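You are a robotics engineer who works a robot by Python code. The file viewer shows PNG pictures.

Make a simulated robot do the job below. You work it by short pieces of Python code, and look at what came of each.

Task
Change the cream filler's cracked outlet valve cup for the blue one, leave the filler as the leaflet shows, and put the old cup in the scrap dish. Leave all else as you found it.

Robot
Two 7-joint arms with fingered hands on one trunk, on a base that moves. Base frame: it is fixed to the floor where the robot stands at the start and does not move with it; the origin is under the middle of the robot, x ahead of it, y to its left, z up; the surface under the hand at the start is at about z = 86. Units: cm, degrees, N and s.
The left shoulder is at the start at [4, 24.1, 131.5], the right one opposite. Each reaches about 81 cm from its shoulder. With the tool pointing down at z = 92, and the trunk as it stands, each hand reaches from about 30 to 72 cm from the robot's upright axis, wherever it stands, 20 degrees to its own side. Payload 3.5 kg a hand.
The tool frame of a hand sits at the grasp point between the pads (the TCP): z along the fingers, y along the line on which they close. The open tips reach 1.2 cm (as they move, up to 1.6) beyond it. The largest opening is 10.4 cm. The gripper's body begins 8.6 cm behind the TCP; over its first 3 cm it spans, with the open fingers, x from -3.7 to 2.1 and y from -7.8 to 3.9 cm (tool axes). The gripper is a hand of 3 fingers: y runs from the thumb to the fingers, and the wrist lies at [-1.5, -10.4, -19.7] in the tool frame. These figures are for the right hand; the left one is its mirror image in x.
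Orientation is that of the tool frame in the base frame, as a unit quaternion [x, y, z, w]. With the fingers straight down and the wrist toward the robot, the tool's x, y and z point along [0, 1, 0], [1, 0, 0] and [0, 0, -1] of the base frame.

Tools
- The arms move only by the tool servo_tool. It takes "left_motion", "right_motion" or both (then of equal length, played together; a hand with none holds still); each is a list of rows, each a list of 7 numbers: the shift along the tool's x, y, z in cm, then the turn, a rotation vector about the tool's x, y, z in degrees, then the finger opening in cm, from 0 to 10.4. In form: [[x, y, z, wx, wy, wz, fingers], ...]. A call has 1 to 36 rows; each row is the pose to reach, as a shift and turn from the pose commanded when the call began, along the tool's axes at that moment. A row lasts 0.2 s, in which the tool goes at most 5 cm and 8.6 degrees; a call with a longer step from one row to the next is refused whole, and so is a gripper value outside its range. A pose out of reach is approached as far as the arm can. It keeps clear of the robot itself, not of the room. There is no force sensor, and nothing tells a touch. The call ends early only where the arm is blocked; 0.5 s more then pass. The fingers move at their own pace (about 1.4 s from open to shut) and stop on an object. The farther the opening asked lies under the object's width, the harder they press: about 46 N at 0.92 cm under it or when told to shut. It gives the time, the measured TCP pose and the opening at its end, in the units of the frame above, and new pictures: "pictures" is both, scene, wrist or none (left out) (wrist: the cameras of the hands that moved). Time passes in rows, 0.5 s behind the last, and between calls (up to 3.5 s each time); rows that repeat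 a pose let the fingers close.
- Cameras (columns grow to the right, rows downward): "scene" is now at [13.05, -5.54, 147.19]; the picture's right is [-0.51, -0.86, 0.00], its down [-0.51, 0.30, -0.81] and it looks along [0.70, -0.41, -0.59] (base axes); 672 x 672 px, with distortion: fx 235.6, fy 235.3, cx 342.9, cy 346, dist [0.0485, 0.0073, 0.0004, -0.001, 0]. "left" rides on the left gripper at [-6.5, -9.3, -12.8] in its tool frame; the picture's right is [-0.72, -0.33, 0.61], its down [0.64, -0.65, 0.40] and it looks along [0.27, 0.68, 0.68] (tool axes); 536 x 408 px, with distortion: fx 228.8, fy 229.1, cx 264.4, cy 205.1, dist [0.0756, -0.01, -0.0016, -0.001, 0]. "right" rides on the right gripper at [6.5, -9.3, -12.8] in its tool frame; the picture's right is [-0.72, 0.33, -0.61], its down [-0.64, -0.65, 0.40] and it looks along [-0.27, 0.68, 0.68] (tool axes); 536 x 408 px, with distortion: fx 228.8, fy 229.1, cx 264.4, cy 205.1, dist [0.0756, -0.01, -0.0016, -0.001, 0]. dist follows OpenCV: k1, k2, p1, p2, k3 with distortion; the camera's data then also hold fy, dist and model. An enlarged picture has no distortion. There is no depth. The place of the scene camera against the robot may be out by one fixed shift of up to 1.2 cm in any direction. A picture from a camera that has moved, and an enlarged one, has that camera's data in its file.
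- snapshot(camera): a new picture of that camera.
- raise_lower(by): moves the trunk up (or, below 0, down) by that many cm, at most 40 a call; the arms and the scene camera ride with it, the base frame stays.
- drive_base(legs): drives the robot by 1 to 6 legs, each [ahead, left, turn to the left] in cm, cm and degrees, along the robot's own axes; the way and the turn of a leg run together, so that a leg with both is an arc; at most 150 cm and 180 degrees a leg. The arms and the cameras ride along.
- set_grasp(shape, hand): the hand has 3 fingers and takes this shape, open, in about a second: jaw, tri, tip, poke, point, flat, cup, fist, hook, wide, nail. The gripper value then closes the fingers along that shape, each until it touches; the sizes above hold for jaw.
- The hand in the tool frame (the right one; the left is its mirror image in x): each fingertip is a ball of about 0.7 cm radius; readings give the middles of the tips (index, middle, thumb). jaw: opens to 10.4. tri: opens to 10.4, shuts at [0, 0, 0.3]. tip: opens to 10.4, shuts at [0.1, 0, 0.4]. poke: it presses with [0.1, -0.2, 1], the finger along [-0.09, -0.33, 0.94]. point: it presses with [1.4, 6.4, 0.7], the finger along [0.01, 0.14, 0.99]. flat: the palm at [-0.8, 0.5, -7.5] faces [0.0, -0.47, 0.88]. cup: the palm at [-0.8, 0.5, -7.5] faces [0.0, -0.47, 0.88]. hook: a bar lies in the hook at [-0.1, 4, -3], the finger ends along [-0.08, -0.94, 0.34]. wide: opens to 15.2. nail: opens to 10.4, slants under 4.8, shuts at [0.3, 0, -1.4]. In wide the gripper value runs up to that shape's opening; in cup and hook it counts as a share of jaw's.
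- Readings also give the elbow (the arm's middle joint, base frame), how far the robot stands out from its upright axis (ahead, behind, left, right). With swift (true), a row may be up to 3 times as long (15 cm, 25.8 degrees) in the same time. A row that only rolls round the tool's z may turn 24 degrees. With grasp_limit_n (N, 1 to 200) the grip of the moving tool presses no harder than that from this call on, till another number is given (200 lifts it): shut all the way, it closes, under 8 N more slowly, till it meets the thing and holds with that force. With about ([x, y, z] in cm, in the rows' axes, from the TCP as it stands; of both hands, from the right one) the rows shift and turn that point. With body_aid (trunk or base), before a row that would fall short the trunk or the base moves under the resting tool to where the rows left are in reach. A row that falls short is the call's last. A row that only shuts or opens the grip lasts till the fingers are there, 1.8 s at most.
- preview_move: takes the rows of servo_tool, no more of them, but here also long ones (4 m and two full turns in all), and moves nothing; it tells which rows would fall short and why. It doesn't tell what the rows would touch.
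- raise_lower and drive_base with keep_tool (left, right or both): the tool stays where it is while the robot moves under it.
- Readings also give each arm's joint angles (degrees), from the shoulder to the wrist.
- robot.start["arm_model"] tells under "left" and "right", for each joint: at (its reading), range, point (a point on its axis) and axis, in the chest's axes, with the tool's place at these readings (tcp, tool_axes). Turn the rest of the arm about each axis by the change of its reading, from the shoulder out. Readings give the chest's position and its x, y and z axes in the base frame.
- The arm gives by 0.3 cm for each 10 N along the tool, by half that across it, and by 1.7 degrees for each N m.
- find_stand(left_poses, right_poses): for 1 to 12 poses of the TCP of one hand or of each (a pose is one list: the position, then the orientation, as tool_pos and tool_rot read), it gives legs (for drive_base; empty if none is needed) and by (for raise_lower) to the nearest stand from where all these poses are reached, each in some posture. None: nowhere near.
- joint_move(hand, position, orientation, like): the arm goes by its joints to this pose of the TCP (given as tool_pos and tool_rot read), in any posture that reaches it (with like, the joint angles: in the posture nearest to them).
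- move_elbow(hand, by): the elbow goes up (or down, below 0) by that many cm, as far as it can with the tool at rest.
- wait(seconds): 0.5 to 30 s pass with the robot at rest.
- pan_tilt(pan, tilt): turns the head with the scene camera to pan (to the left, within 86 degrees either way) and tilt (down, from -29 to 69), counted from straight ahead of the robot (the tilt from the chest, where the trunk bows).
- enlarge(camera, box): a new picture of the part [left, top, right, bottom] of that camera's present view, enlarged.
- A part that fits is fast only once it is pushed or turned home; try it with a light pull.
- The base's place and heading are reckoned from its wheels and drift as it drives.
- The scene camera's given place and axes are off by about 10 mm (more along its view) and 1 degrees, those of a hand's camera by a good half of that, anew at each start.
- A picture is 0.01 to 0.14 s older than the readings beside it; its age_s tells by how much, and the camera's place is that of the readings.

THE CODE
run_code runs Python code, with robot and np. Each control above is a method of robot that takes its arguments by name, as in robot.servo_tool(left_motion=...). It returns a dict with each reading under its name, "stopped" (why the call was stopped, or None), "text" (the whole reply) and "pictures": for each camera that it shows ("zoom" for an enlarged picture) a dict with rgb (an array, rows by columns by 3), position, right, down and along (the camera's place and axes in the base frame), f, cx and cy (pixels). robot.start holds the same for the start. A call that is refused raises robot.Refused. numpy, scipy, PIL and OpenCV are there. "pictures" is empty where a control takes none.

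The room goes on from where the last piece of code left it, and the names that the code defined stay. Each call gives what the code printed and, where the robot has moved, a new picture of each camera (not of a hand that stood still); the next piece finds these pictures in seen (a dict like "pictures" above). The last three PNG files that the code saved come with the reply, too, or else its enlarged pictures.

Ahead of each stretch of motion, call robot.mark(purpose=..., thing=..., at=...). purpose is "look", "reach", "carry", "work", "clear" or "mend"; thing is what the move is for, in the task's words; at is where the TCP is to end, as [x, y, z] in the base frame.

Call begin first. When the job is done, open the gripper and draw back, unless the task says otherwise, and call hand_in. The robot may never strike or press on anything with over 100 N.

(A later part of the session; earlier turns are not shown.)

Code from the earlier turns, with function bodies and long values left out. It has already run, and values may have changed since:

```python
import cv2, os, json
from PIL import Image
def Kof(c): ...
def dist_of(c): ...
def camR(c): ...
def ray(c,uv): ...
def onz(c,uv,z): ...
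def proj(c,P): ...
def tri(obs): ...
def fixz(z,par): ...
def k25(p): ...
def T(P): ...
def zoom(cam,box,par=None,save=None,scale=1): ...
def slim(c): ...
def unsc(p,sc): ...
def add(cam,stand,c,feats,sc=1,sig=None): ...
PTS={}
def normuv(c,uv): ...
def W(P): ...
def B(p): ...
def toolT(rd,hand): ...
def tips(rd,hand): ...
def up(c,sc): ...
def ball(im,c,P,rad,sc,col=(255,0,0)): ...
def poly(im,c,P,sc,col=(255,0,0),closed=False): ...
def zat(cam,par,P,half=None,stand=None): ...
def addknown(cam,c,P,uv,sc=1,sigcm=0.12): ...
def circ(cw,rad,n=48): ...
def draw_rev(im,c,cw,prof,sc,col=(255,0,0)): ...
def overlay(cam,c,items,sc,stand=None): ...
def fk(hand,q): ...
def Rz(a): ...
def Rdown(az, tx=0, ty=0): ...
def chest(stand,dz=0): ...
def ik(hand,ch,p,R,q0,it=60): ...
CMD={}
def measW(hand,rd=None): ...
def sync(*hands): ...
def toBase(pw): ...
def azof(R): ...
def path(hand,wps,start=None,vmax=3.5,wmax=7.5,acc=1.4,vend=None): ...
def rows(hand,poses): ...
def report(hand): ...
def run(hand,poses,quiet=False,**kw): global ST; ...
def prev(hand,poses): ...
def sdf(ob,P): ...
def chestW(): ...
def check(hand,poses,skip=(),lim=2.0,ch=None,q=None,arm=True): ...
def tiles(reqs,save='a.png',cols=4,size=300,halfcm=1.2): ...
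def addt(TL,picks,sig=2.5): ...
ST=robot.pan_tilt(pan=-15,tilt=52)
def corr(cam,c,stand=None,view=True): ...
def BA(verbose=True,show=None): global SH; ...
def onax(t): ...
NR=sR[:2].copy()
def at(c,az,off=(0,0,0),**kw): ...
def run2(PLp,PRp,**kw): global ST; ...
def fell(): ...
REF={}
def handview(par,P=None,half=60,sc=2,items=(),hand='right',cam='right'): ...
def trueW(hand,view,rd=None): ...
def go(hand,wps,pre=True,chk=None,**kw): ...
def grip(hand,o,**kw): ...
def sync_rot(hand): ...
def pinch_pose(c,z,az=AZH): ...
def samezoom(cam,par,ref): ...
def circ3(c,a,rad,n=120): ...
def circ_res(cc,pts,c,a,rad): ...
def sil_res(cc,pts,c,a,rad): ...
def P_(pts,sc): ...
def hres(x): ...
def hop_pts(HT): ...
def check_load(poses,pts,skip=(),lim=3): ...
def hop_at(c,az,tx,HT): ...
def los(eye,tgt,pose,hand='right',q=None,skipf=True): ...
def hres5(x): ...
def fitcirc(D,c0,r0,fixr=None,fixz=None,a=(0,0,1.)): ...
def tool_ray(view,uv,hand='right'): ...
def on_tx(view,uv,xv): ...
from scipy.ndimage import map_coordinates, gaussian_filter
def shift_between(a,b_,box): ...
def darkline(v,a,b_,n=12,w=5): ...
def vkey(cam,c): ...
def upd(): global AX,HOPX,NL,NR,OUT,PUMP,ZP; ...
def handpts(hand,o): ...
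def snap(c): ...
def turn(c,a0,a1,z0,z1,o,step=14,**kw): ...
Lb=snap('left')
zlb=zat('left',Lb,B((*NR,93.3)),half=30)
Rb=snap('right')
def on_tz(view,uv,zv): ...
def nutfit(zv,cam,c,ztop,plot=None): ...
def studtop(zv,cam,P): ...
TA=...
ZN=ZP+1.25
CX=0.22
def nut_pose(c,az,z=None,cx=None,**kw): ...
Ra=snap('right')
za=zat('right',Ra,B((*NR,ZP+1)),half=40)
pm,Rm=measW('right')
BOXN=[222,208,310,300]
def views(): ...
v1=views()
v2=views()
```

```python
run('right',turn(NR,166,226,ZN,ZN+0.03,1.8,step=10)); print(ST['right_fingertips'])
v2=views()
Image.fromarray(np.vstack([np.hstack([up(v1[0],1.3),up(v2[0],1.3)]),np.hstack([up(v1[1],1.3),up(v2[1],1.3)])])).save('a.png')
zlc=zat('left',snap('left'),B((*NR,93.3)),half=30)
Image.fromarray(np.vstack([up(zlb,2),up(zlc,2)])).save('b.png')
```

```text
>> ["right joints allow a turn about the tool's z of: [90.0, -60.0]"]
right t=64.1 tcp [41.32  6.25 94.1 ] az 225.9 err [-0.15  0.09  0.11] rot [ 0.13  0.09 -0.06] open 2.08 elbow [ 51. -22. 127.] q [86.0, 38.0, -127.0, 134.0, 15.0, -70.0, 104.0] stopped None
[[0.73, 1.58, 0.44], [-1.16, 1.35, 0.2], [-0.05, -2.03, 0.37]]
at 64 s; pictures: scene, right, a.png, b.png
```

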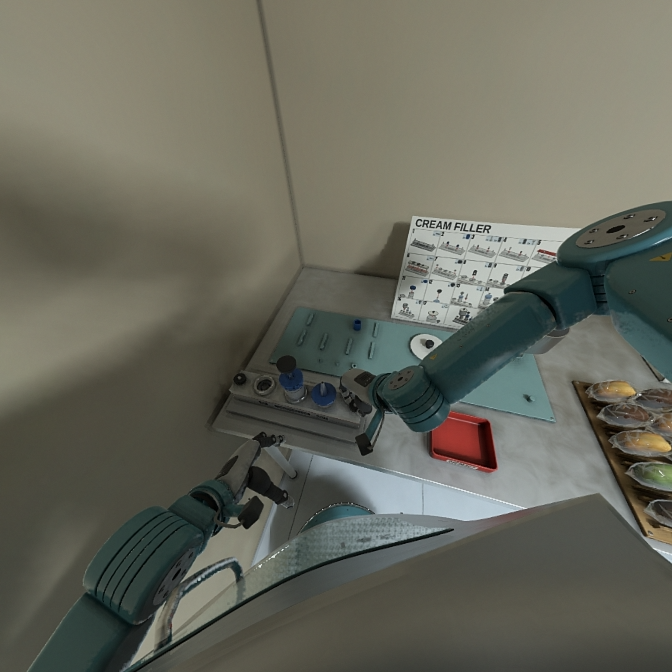

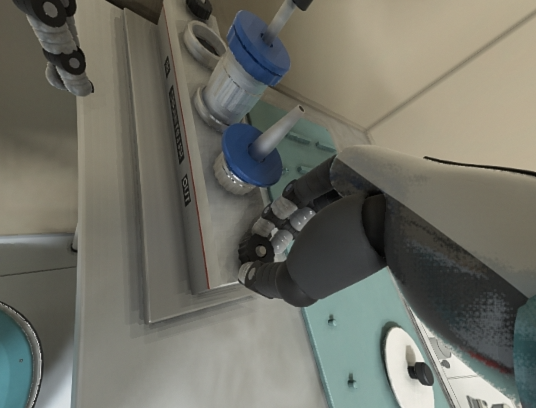

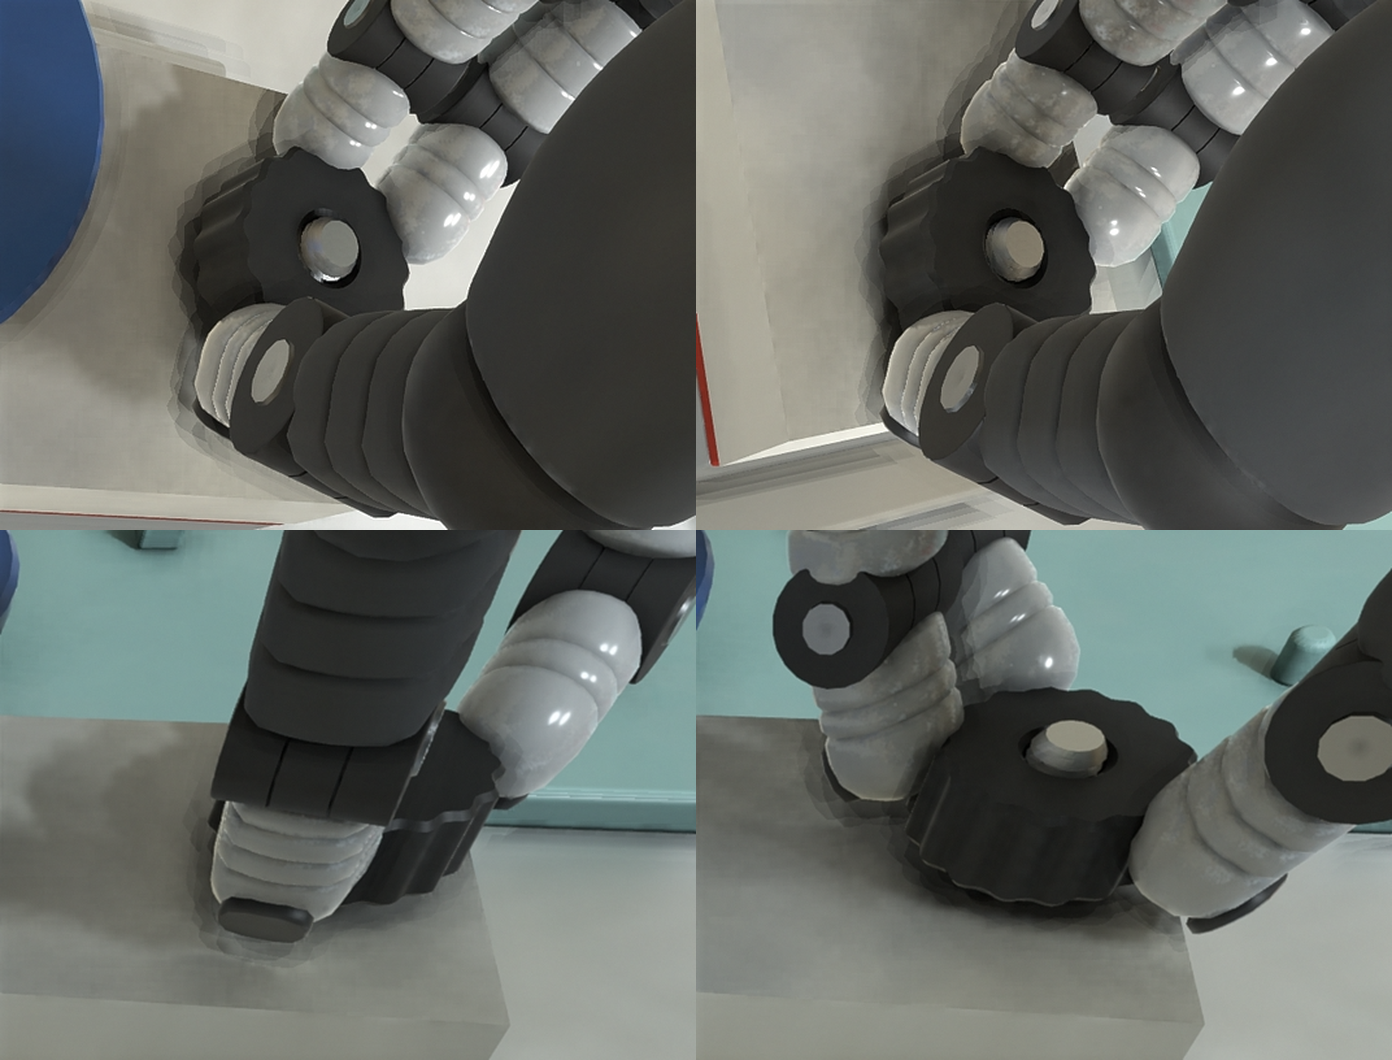

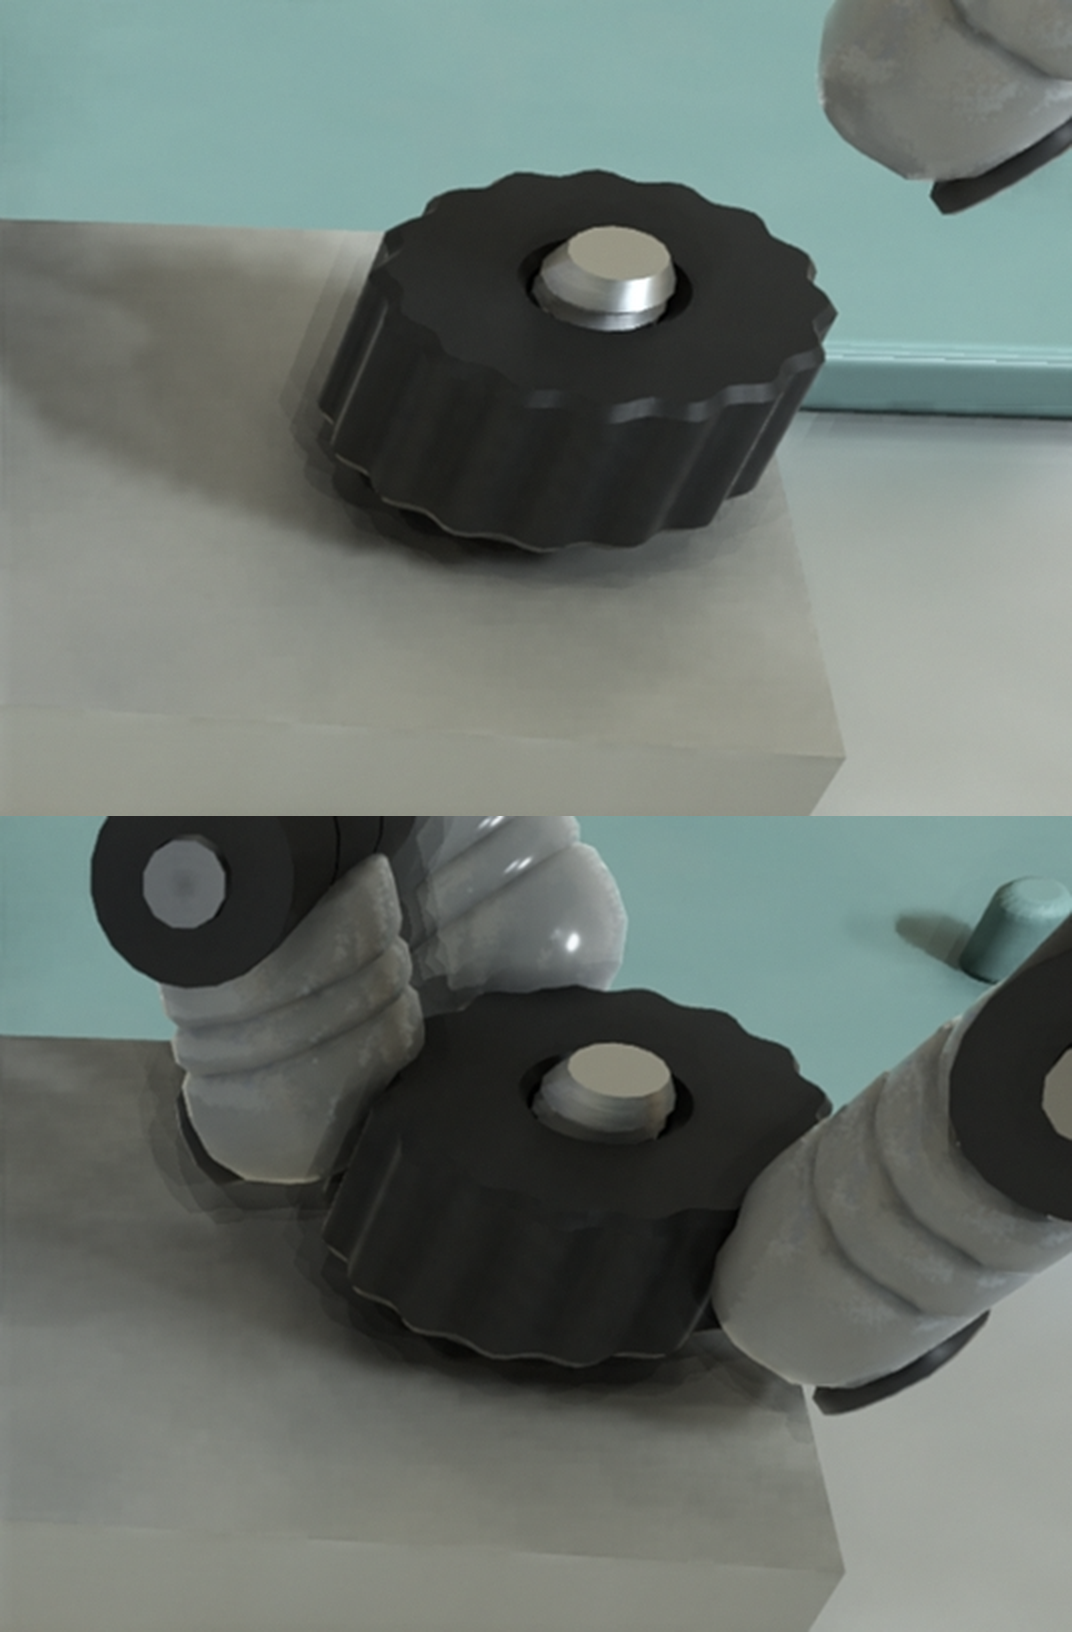

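```python
p0,R0_=CMD['right']
run('right',[(p0+[0,0,0.12],R0_,1.8),(p0+[0,0,0.25],R0_,1.8)]); print(ST['right_fingertips'])
zld=zat('left',snap('left'),B((*NR,93.3)),half=30)
Image.fromarray(np.vstack([up(zlc,2),up(zld,2)])).save('b.png')
```

```text
>> ["right joints allow a turn about the tool's z of: [90.0, -60.0]"]
right t=65.0 tcp [41.24  6.31 94.15] az 225.9 err [-0.23  0.15 -0.09] rot [ 0.13  0.09 -0.06] open 2.0 elbow [ 51. -22. 127.] q [86.0, 38.0, -127.0, 134.0, 15.0, -70.0, 104.0] stopped None
[[0.76, 1.57, 0.36], [-1.08, 1.48, 0.29], [-0.05, -2.03, 0.37]]
at 65 s; pictures: scene, b.png
```

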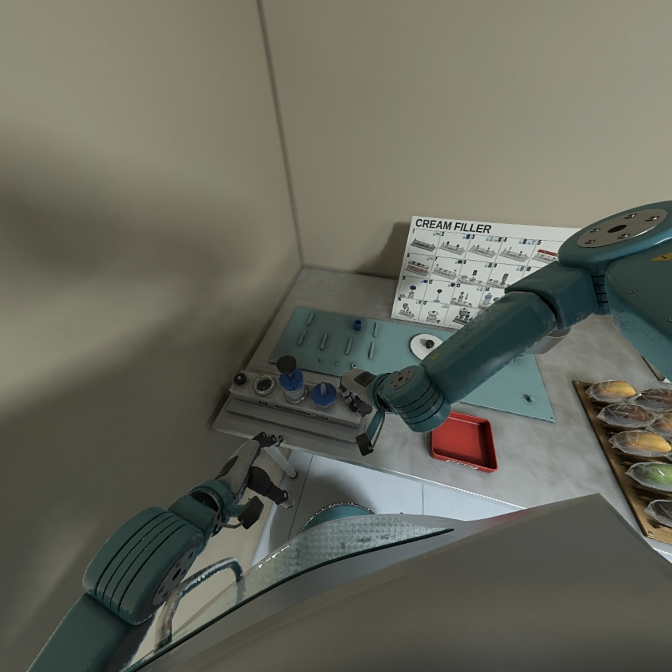

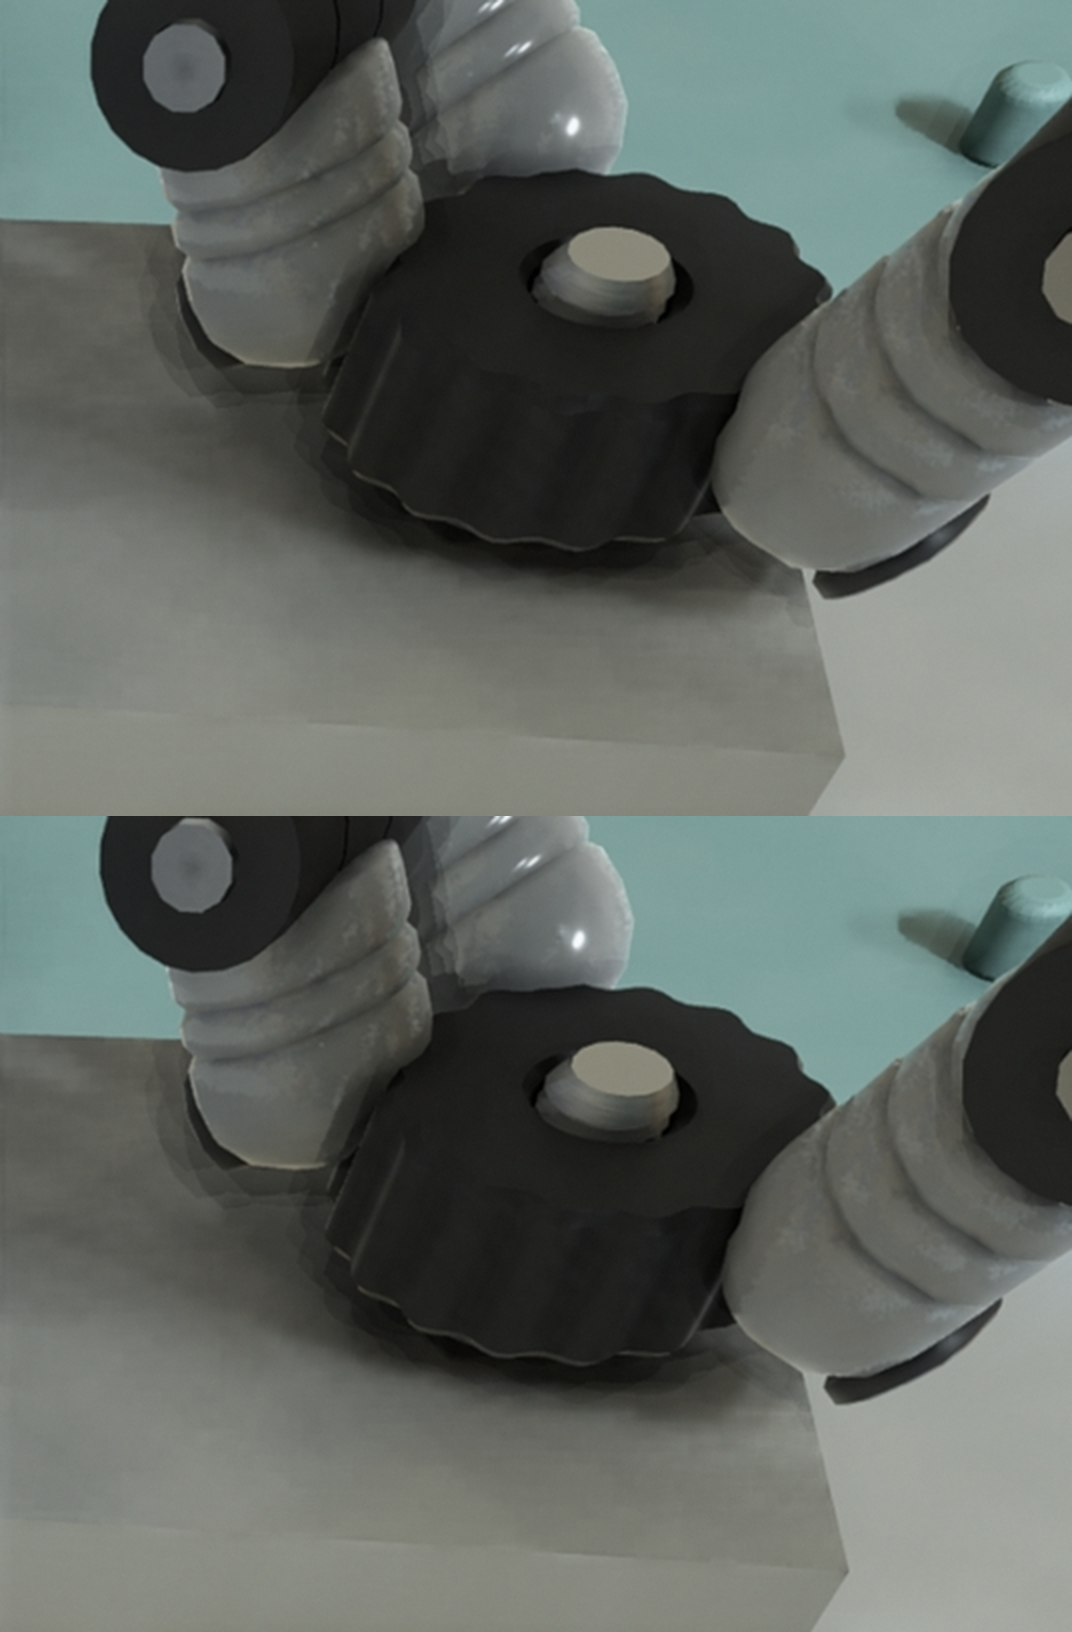

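```python
def stud_gap(zv,P):
    """rows (in cm) from the top of the stud's face to where it vanishes in the nut, in the left camera"""
    cc=corr('left',zv); uv=proj(cc,P); g=gaussian_filter(zv['rgb'].astype(float).mean(2),0.7); s=zv['f']/((P-cc['position'])@cc['along'])
    y,x=np.mgrid[:g.shape[0],:g.shape[1]]; near=np.hypot(x-uv[0],y-uv[1])<0.75*s; dark=np.percentile(g[near],25)
    m=(near&(g>dark*1.5+4)).astype(np.uint8); n,lab,st_,ce=cv2.connectedComponentsWithStats(m); k=lab[int(uv[1]),int(uv[0])] or 1+st_[1:,4].argmax()
    return round(st_[k,4]/s**2,3)
def hold(pose,o): return [(pose[0],pose[1],o)]
def stroke(c,aprev,a0,a1,z,lift,oc=1.8,oo=3.5,back=16,step=13,**kw):
    P=hold(CMD['right'],oo); zc=CMD['right'][0][2]
    P+=turn(c,aprev,a0,zc,z,oo,step=back,**kw); P+=hold(P[-1],oc); P+=turn(c,a0,a1,z,z+lift,oc,step=step,**kw)
    return P
def nutview(c,half=30): return zat('left',snap('left'),B((*c,93.5)),half=half)
print(stud_gap(zlc,PTS['studR']),stud_gap(zld,PTS['studR']))
ims=[zld['rgb']]; TOT=76; aprev=226; base=stud_gap(zld,PTS['studR'])
for i in range(3):
    P=stroke(NR,aprev,148,228,ZN-0.05,0.25); aprev=228
    if i==0: prev('right',P)
    if not run('right',P) or fell(): break
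    TOT+=80; v=nutview(NR); a=stud_gap(v,PTS['studR']); ims.append(v['rgb']); print(TOT,a,ST['right_fingertips'])
    if a<0.72*base or ST['right_opening']<1.85: break
while len(ims)%2: ims.append(ims[0]*0)
Image.fromarray(np.vstack([np.hstack(ims[i:i+2]) for i in range(0,len(ims),2)])).save('a.png')
```

```text
0.404 0.403
14 rows; every row is in reach
right fingertips at the last pose, as now bent (base frame): [[56.7, -22.0, 93.8], [57.3, -23.6, 93.9], [53.7, -24.0, 93.9]]
>> ["right joints allow a turn about the tool's z of: [90.0, -50.0]"]
right t=70.1 tcp [41.3   6.08 94.05] az 228.0 err [-0.18 -0.08 -0.11] rot [ 0.11 -0.02  0.01] open 1.93 elbow [ 51. -23. 126.] q [84.0, 39.0, -126.0, 134.0, 14.0, -68.0, 100.0] stopped None
156 0.38 [[0.6, 1.68, 0.42], [-1.09, 1.28, 0.23], [0.07, -1.88, 0.27]]
>> ["right joints allow a turn about the tool's z of: [90.0, -50.0]"]
right t=75.2 tcp [40.91  6.45 94.13] az 227.9 err [-0.56  0.28 -0.03] rot [ 0.49  0.16 -0.09] open 1.93 elbow [ 50. -22. 126.] q [85.0, 39.0, -126.0, 134.0, 14.0, -69.0, 101.0] stopped None
236 0.401 [[0.59, 1.51, 0.39], [-0.96, 1.62, 0.33], [0.37, -1.79, 0.33]]
>> ["right joints allow a turn about the tool's z of: [90.0, -50.0]"]
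right t=80.3 tcp [41.19  6.14 94.1 ] az 228.0 err [-0.28 -0.03 -0.06] rot [-0.1   0.13  0.01] open 2.08 elbow [ 51. -23. 126.] q [85.0, 39.0, -126.0, 134.0, 14.0, -69.0, 100.0] stopped None
316 0.34 [[0.6, 1.69, 0.44], [-1.11, 1.46, 0.12], [0.12, -1.71, 0.21]]
at 80 s; pictures: scene, a.png
```

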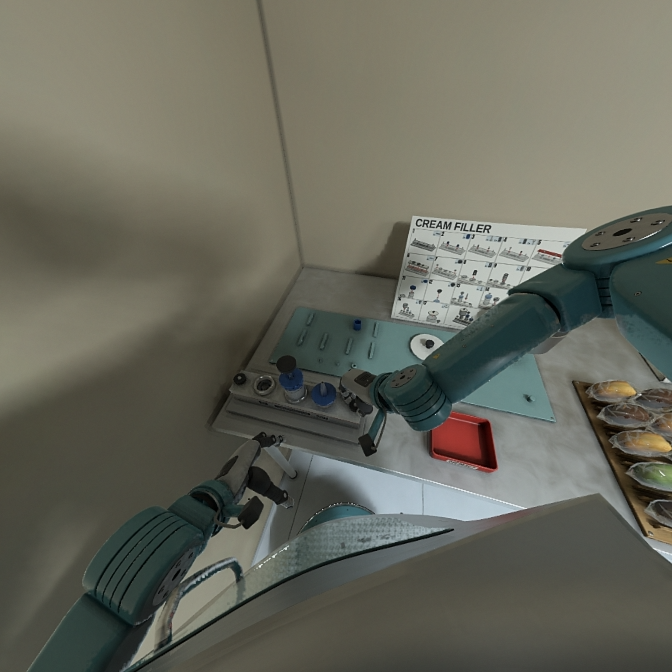

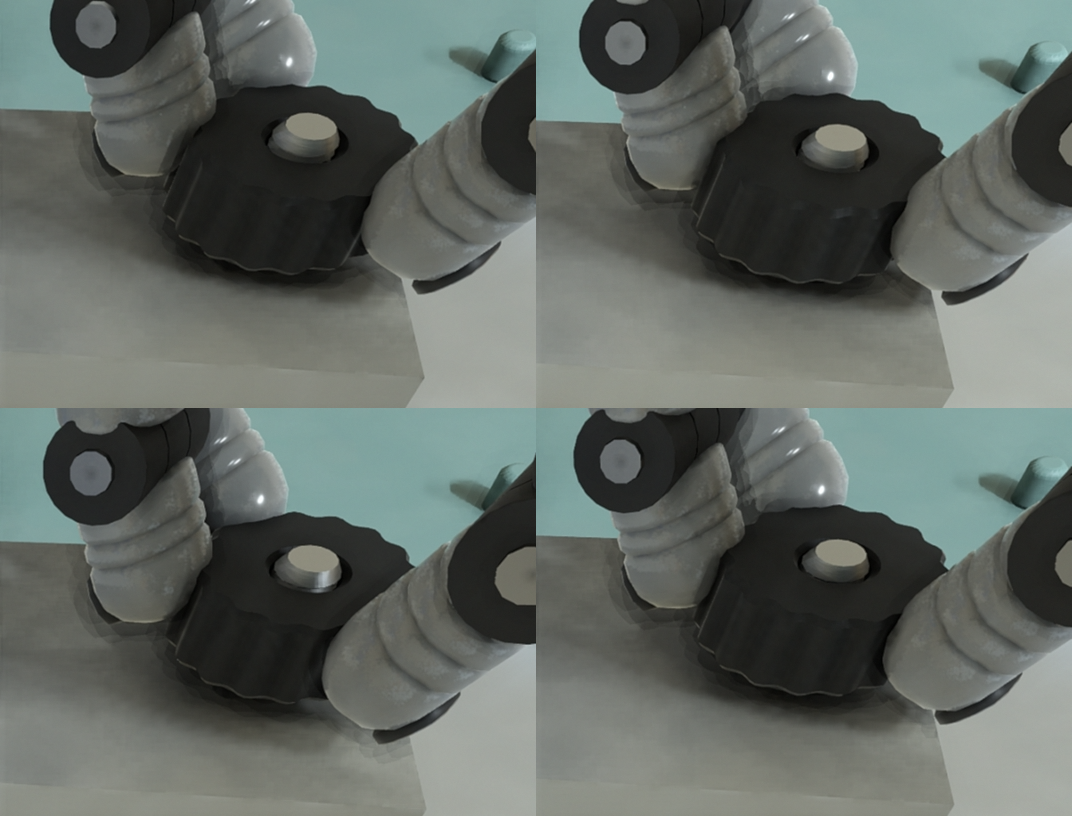

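```python
def stroke(c,aprev,a0,a1,z,lift,oc=1.8,oo=3.5,back=17,step=13,dz=0.028,**kw):
    P=hold(CMD['right'],oo); zc=CMD['right'][0][2]
    P+=turn(c,aprev,a0,zc,z,oo,step=back,**kw); P+=hold(P[-1],oo)+hold(P[-1],oc); P+=turn(c,a0,a1,z,z+dz,oc,step=step,**kw)
    if lift: P+=[(P[-1][0]+[0,0,lift],P[-1][1],oc)]
    return P
ims=[v['rgb']]; base=a
for i in range(3):
    zt=ZN-0.05+TOT/360*0.125
    P=stroke(NR,aprev,148,228,zt,0.25)
    if not run('right',P) or fell(): break
    TOT+=80; v=nutview(NR); a=stud_gap(v,PTS['studR']); ims.append(v['rgb']); print(TOT,a,ST['right_fingertips'])
    if a<0.7*base or ST['right_opening']<1.8 or np.linalg.norm((measW('right')[0]-CMD['right'][0])[:2])>0.5: break
    base=a
while len(ims)%2: ims.append(ims[0]*0)
Image.fromarray(np.vstack([np.hstack(ims[i:i+2]) for i in range(0,len(ims),2)])).save('a.png')
```

```text
>> ["right joints allow a turn about the tool's z of: [90.0, -60.0]"]
right t=85.7 tcp [41.46  6.05 94.22] az 227.9 err [-0.02 -0.12 -0.08] rot [ 0.24  0.08 -0.09] open 1.96 elbow [ 51. -23. 126.] q [84.0, 40.0, -124.0, 134.0, 15.0, -69.0, 99.0] stopped None
396 0.298 [[0.6, 1.69, 0.44], [-1.09, 1.36, 0.21], [0.16, -1.96, 0.31]]
>> ["right joints allow a turn about the tool's z of: [90.0, -60.0]"]
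right t=91.3 tcp [41.15  6.21 94.28] az 227.8 err [-0.33  0.05 -0.05] rot [ 0.49  0.16 -0.24] open 2.05 elbow [ 51. -23. 126.] q [83.0, 40.0, -124.0, 134.0, 14.0, -69.0, 99.0] stopped None
476 0.26 [[0.58, 1.51, 0.45], [-1.16, 1.51, 0.27], [0.16, -1.96, 0.31]]
>> ["right joints allow a turn about the tool's z of: [90.0, -60.0]"]
right t=96.7 tcp [40.97  6.19 94.31] az 227.9 err [-0.5   0.02 -0.05] rot [ 0.3   0.42 -0.09] open 1.99 elbow [ 51. -23. 126.] q [84.0, 40.0, -124.0, 134.0, 15.0, -69.0, 100.0] stopped None
556 0.237 [[0.58, 1.51, 0.45], [-1.16, 1.51, 0.27], [0.23, -1.95, 0.29]]
at 97 s; pictures: scene, a.png
```

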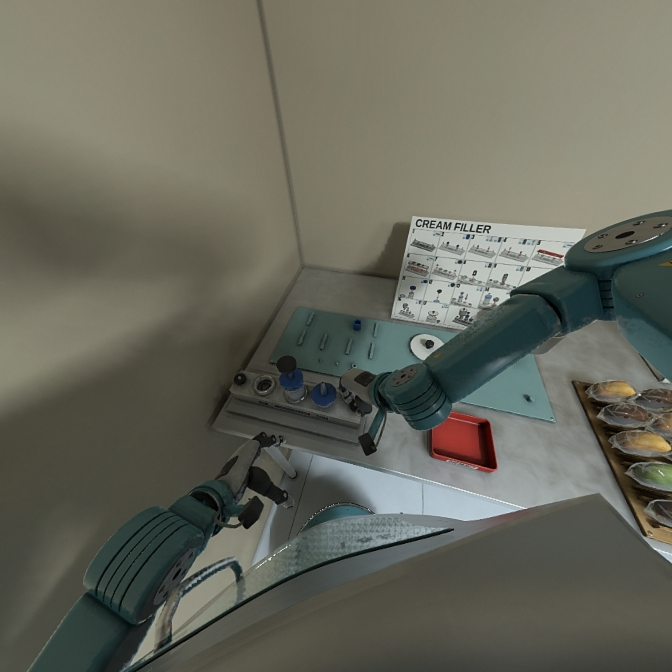

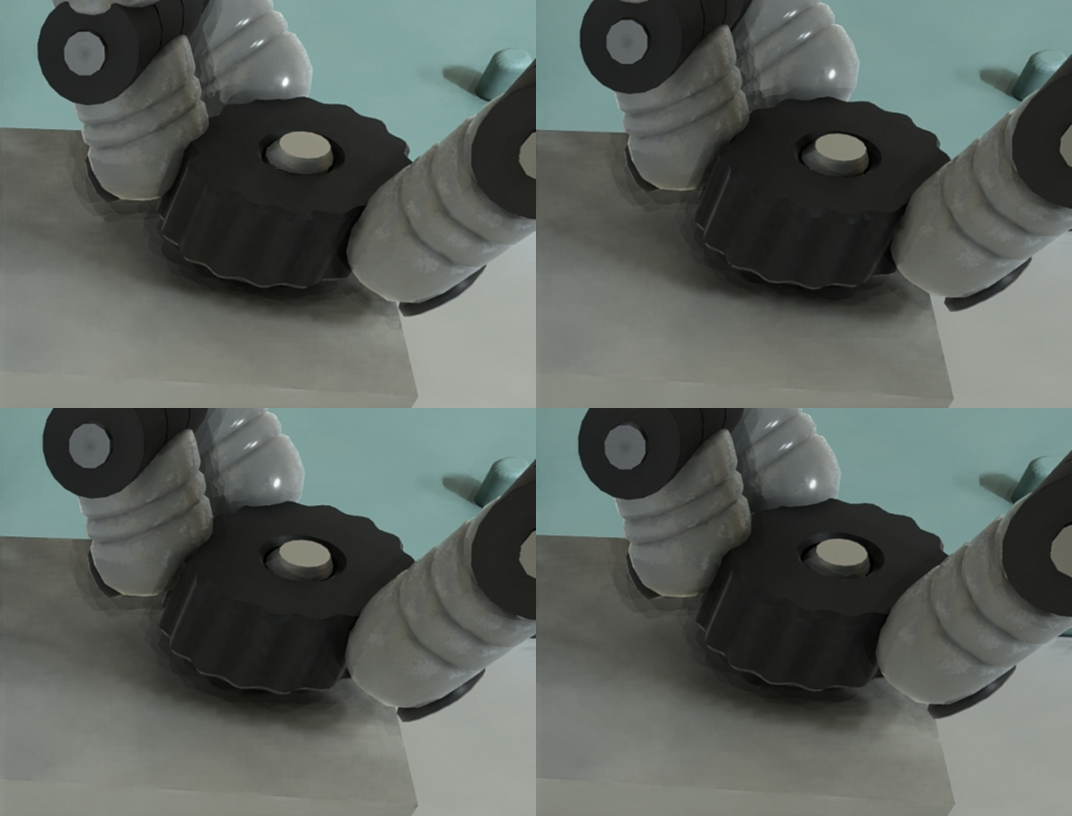

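```python
CX=0.06; NRc=NR+[-0.1,-0.14]
ims=[v['rgb']]; base=a
for i in range(3):
    zt=ZN-0.05+TOT/360*0.125
    P=stroke(NRc,aprev,148,228,zt,0.25,oc=1.85)
    if not run('right',P) or fell(): break
    TOT+=80; v=nutview(NR); a=stud_gap(v,PTS['studR']); ims.append(v['rgb']); print(TOT,a,ST['right_fingertips'])
    if a<base-0.07 or ST['right_opening']<1.8 or np.linalg.norm((measW('right')[0]-CMD['right'][0])[:2])>0.5: break
    base=a
while len(ims)%2: ims.append(ims[0]*0)
Image.fromarray(np.vstack([np.hstack(ims[i:i+2]) for i in range(0,len(ims),2)])).save('a.png')
```

```text
Traceback (most recent call last):
  File "code68", line 7, in <module>
    if not run('right',P) or fell(): break
           ~~~^^^^^^^^^^^
  File "code18", line 56, in run
    ST=robot.servo_tool(**{hand+'_motion':rows(hand,ch)},**kw); LOG.append(ST['text'])
Refused: row 2 steps farther than a row can; nothing moved
at 97 s; pictures: scene
```

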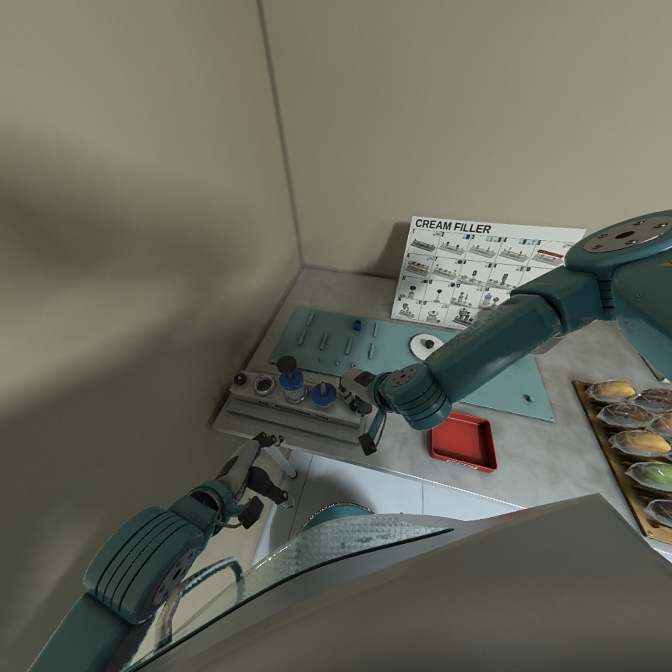

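```python
def stroke(c,aprev,a0,a1,z,lift,oc=1.8,oo=3.5,back=17,step=13,dz=0.028,**kw):
    P=hold(CMD['right'],oo); zc=CMD['right'][0][2]
    Bk=turn(c,aprev,a0,zc,z,oo,step=back,**kw); d=CMD['right'][0]-nut_pose(c,aprev,zc,**kw)['p']
    P+=[(p+d*(1-(i+1)/len(Bk)),R,o) for i,(p,R,o) in enumerate(Bk)]
    P+=hold(P[-1],oo)+hold(P[-1],oc); P+=turn(c,a0,a1,z,z+dz,oc,step=step,**kw)
    if lift: P+=[(P[-1][0]+[0,0,lift],P[-1][1],oc)]
    return P
for i in range(3):
    zt=ZN-0.05+TOT/360*0.125
    P=stroke(NRc,aprev,148,228,zt,0.25,oc=1.85)
    if not run('right',P) or fell(): break
    TOT+=80; v=nutview(NR); a=stud_gap(v,PTS['studR']); ims.append(v['rgb']); print(TOT,a,ST['right_fingertips'])
    if a<base-0.07 or ST['right_opening']<1.8 or np.linalg.norm((measW('right')[0]-CMD['right'][0])[:2])>0.5: break
    base=a
while len(ims)%2: ims.append(ims[0]*0)
Image.fromarray(np.vstack([np.hstack(ims[i:i+2]) for i in range(0,len(ims),2)])).save('a.png')
```

```text
>> ["right joints allow a turn about the tool's z of: [90.0, -60.0]"]
right t=102.2 tcp [41.17  5.93 94.29] az 228.0 err [-0.09 -0.21 -0.09] rot [0.26 0.19 0.01] open 1.93 elbow [ 51. -23. 126.] q [84.0, 40.0, -124.0, 135.0, 15.0, -69.0, 99.0] stopped None
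636 0.221 [[0.6, 1.74, 0.36], [-1.12, 1.36, 0.3], [0.11, -1.7, 0.23]]
>> ["right joints allow a turn about the tool's z of: [90.0, -60.0]"]
right t=107.6 tcp [41.12  6.11 94.26] az 228.0 err [-0.14 -0.02 -0.15] rot [0.26 0.19 0.01] open 2.01 elbow [ 51. -23. 126.] q [84.0, 40.0, -124.0, 135.0, 14.0, -69.0, 99.0] stopped None
716 0.209 [[0.69, 1.67, 0.41], [-1.13, 1.54, 0.33], [0.07, -1.77, 0.22]]
>> ["right joints allow a turn about the tool's z of: [90.0, -60.0]"]
right t=113.0 tcp [41.1   6.04 94.32] az 227.9 err [-0.16 -0.1  -0.12] rot [-0.08  0.24 -0.09] open 2.01 elbow [ 50. -23. 126.] q [84.0, 40.0, -124.0, 134.0, 15.0, -69.0, 99.0] stopped None
796 0.201 [[0.57, 1.65, 0.4], [-1.13, 1.54, 0.33], [-0.01, -1.94, 0.34]]
at 113 s; pictures: scene, a.png
```

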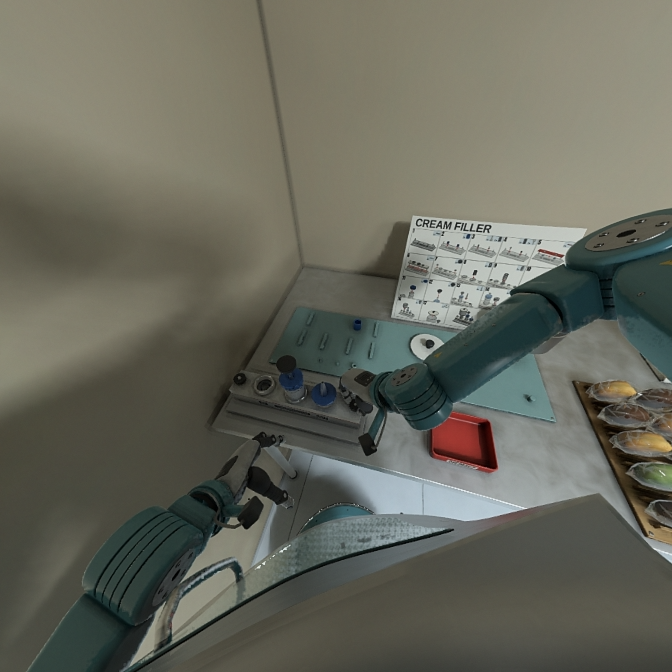

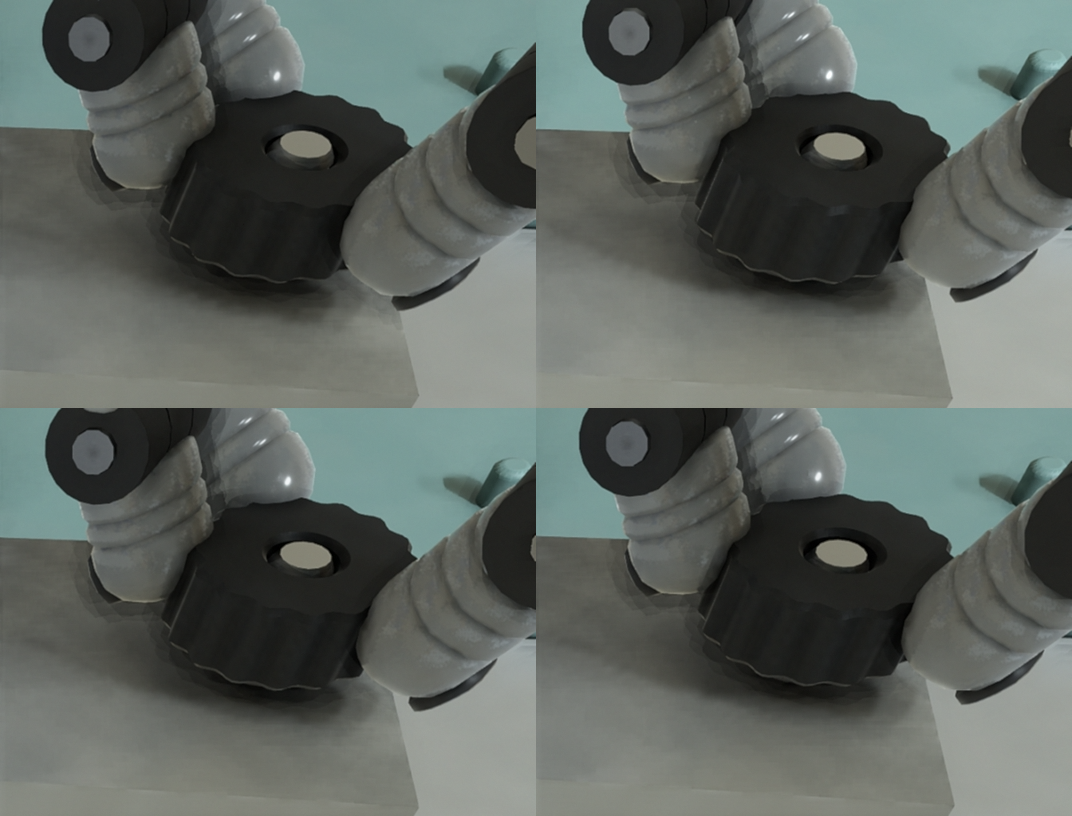

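```python
def nut_rise(zv,c,cam='left'):
    """height of the nut's top over its seated height, from its far outline against the stud's known place"""
    cc=corr(cam,zv); g=gaussian_filter(zv['rgb'].astype(float).mean(2),0.8); eye=W(cc['position']); a0=np.arctan2(c[1]-eye[1],c[0]-eye[0])
    zz=np.linspace(0.0,2.2,221); out=[]
    for t in a0+np.radians(np.linspace(-35,10,46)):
        pr=map_coordinates(g,proj(cc,B(np.c_[c[0]+1.36*np.cos(t)+0*zz,c[1]+1.36*np.sin(t)+0*zz,ZP+1.3+zz-0.3]))[:,::-1].T,order=1)
        out.append(zz[np.argmax(pr>pr[:15].mean()*1.6+4)]-0.3)
    return round(float(np.mean(out)),2)
print([nut_rise(q,NR) for q in (REF['nutR'],zlb,zlc,zld,v)])
ims=[v['rgb']]; base=nut_rise(v,NR)
for i in range(5):
    zt=ZN-0.05+TOT/360*0.125
    P=stroke(NRc,aprev,148,228,zt,0.3,oc=1.85)
    if not run('right',P) or fell(): break
    TOT+=80; v=nutview(NR); a=nut_rise(v,NR); ims.append(v['rgb']); print(TOT,a,ST['right_fingertips'])
    if abs(a-base-0.03)>0.1 or ST['right_opening']<1.8 or np.linalg.norm((measW('right')[0]-CMD['right'][0])[:2])>0.5: break
    base=a
while len(ims)%2: ims.append(ims[0]*0)
Image.fromarray(np.vstack([np.hstack(ims[i:i+2]) for i in range(0,len(ims),2)])).save('a.png')
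```

```text
[0.02, -0.06, -0.05, -0.05, -0.02]
>> ["right joints allow a turn about the tool's z of: [90.0, -60.0]"]
right t=118.2 tcp [41.19  6.01 94.36] az 227.8 err [-0.06 -0.12 -0.16] rot [ 0.26  0.19 -0.24] open 2.06 elbow [ 51. -23. 126.] q [84.0, 40.0, -124.0, 135.0, 15.0, -69.0, 99.0] stopped None
876 -0.07 [[0.67, 1.7, 0.34], [-1.13, 1.54, 0.33], [-0.01, -1.83, 0.19]]
>> ["right joints allow a turn about the tool's z of: [90.0, -60.0]"]
right t=123.5 tcp [41.05  6.21 94.45] az 227.9 err [-0.2   0.08 -0.09] rot [ 0.24  0.08 -0.09] open 2.11 elbow [ 51. -23. 126.] q [84.0, 40.0, -124.0, 135.0, 15.0, -70.0, 99.0] stopped None
956 -0.1 [[0.72, 1.86, 0.38], [-1.03, 1.68, 0.37], [0.13, -1.84, 0.32]]
>> ["right joints allow a turn about the tool's z of: [90.0, -60.0]"]
right t=129.0 tcp [41.05  6.21 94.5 ] az 227.8 err [-0.2   0.08 -0.07] rot [-0.03 -0.23 -0.24] open 1.93 elbow [ 51. -23. 126.] q [84.0, 39.0, -125.0, 135.0, 15.0, -70.0, 100.0] stopped None
1036 -0.09 [[0.72, 1.86, 0.38], [-1.04, 1.51, 0.39], [0.14, -1.76, 0.27]]
>> ["right joints allow a turn about the tool's z of: [90.0, -60.0]"]
right t=134.4 tcp [41.32  6.18 94.41] az 227.9 err [ 0.06  0.05 -0.19] rot [-0.13 -0.1  -0.09] open 1.93 elbow [ 51. -23. 126.] q [84.0, 40.0, -125.0, 134.0, 15.0, -69.0, 100.0] stopped None
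1116 -0.07 [[0.64, 1.73, 0.4], [-1.08, 1.4, 0.28], [0.12, -1.88, 0.29]]
>> ["right joints allow a turn about the tool's z of: [90.0, -60.0]"]
right t=140.0 tcp [41.08  6.13 94.53] az 227.8 err [-0.18 -0.01 -0.1 ] rot [-0.19  0.26 -0.24] open 2.09 elbow [ 51. -23. 126.] q [84.0, 40.0, -125.0, 135.0, 15.0, -69.0, 100.0] stopped None
1196 -0.06 [[0.6, 1.79, 0.43], [-1.08, 1.51, 0.35], [0.12, -1.88, 0.29]]
at 140 s; pictures: scene, a.png
```

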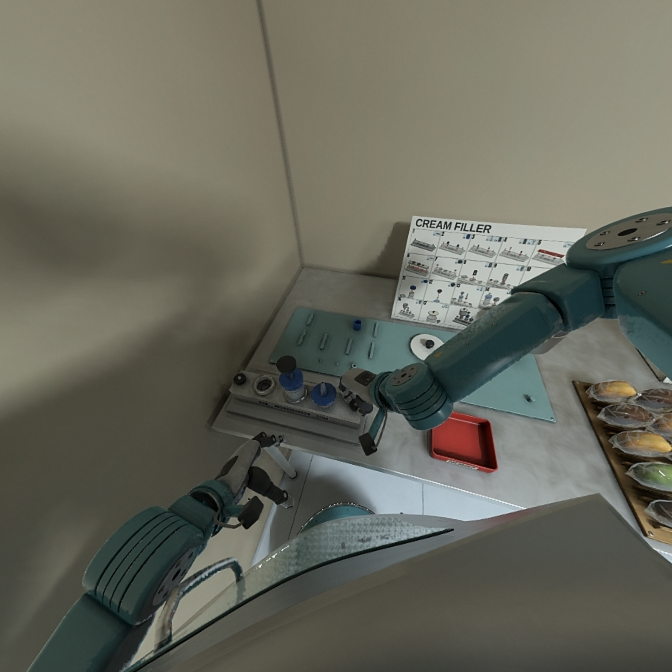

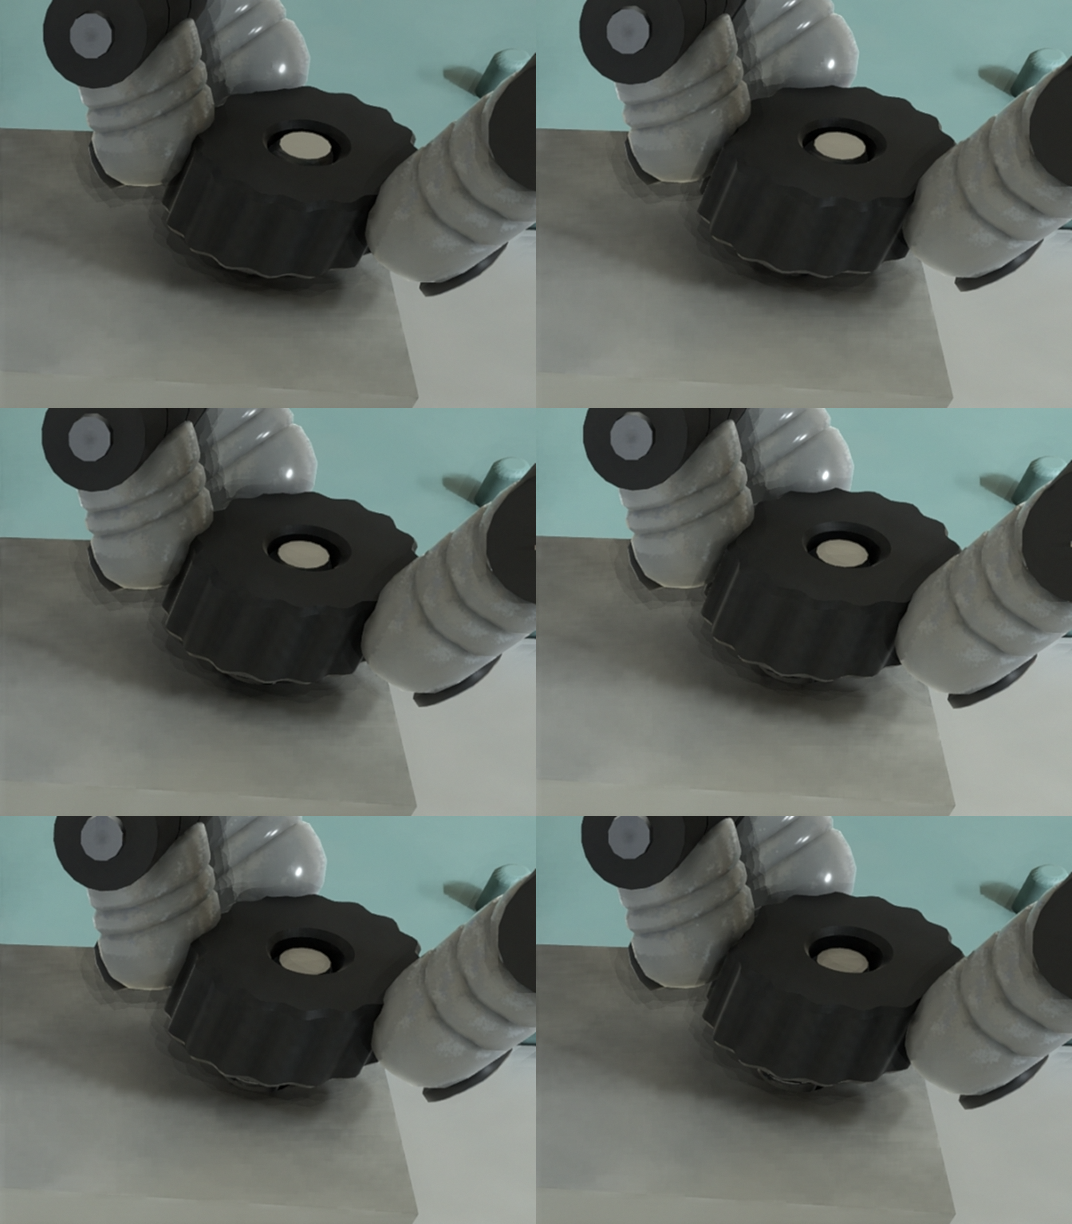

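```python
grip('right',3.5)
robot.mark(purpose='reach',thing='right thumb nut',at=toBase((NR[0],NR[1]-2,ZN+0.4)))
AZO=187
go('right',[dict(p=CMD['right'][0]+[0,0,1.6],b=1),dict(p=(NR[0],NR[1]-2.3,ZN+2.8),R=Rdown(AZO))],wmax=8.4)
ST=robot.set_grasp(shape='poke',hand='right'); print(ST['text'])
R20,L20,S20=snap('right'),snap('left'),snap('scene')
im,zz=handview(R20,half=90,P=CMD['right'][0]+[0,0,2]); Image.fromarray(im).save('a.png')
im,zz=handview(L20,half=75,P=CMD['right'][0]+[0,1,1],cam='left'); Image.fromarray(im).save('b.png')
```

```text
>> ["right joints allow a turn about the tool's z of: [90.0, -60.0]"]
right t=141.2 tcp [41.2   6.13 94.71] az 227.7 err [-0.06 -0.01  0.08] rot [-0.11  0.02 -0.34] open 3.29 elbow [ 50. -23. 126.] q [85.0, 40.0, -125.0, 135.0, 16.0, -69.0, 99.0] stopped None
tips [[0.6, 2.35, 0.43], [-1.16, 2.42, 0.4], [0.12, -2.52, 0.31]]
>> ["right joints allow a turn about the tool's z of: [40.0, -90.0]"]
right t=143.1 tcp [41.28  3.99 96.89] az 186.7 err [-0.03 -0.02  0.13] rot [ 0.16  0.04 -0.32] open 3.31 elbow [ 50. -19. 122.] q [75.0, 32.0, -110.0, 136.0, 29.0, -106.0, 129.0] stopped None
time_s: 144.7
left_tool_pos: [46.31, -6.36, 92.15]
left_tool_rot: [0.615, 0.738, -0.24, 0.144]
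left_opening: 10.37
left_shape: jaw
left_fingertips: [[-0.62, 5.75, 0.27], [1.12, 5.87, 0.36], [0.02, -5.88, 0.17]]
left_joint angles: [-16.9, 22.6, -32.7, 137.0, 4.8, -69.0, 57.7]
left_elbow: [15.4, 20.41, 104.14]
right_tool_pos: [54.41, -25.05, 96.88]
right_tool_rot: [0.807, 0.59, 0.001, -0.002]
right_opening: 0.03
right_shape: poke
right_fingertips: [[0.1, 0.81, 0.52], [-0.9, -0.24, -4.36], [1.2, 0.27, -3.85]]
right_joint angles: [74.7, 31.8, -110.3, 136.1, 28.9, -105.8, 128.9]
right_elbow: [52.47, -49.56, 122.03]
trunk travel left (down, up): [-41.1, 34.3]
robot x, y, heading: [20.7, -13.68, 3.7]
stands out: [37.2, 24.0, 41.2, 44.4]
chest position: [23.02, -13.66, 131.81]
chest axes: [[0.9965, 0.0626, -0.0557], [-0.0627, 0.998, 0.0], [0.0556, 0.0035, 0.9984]]
head pan, tilt: [-15.0, 52.0]
at 145 s; pictures: scene, right, a.png, b.png
```

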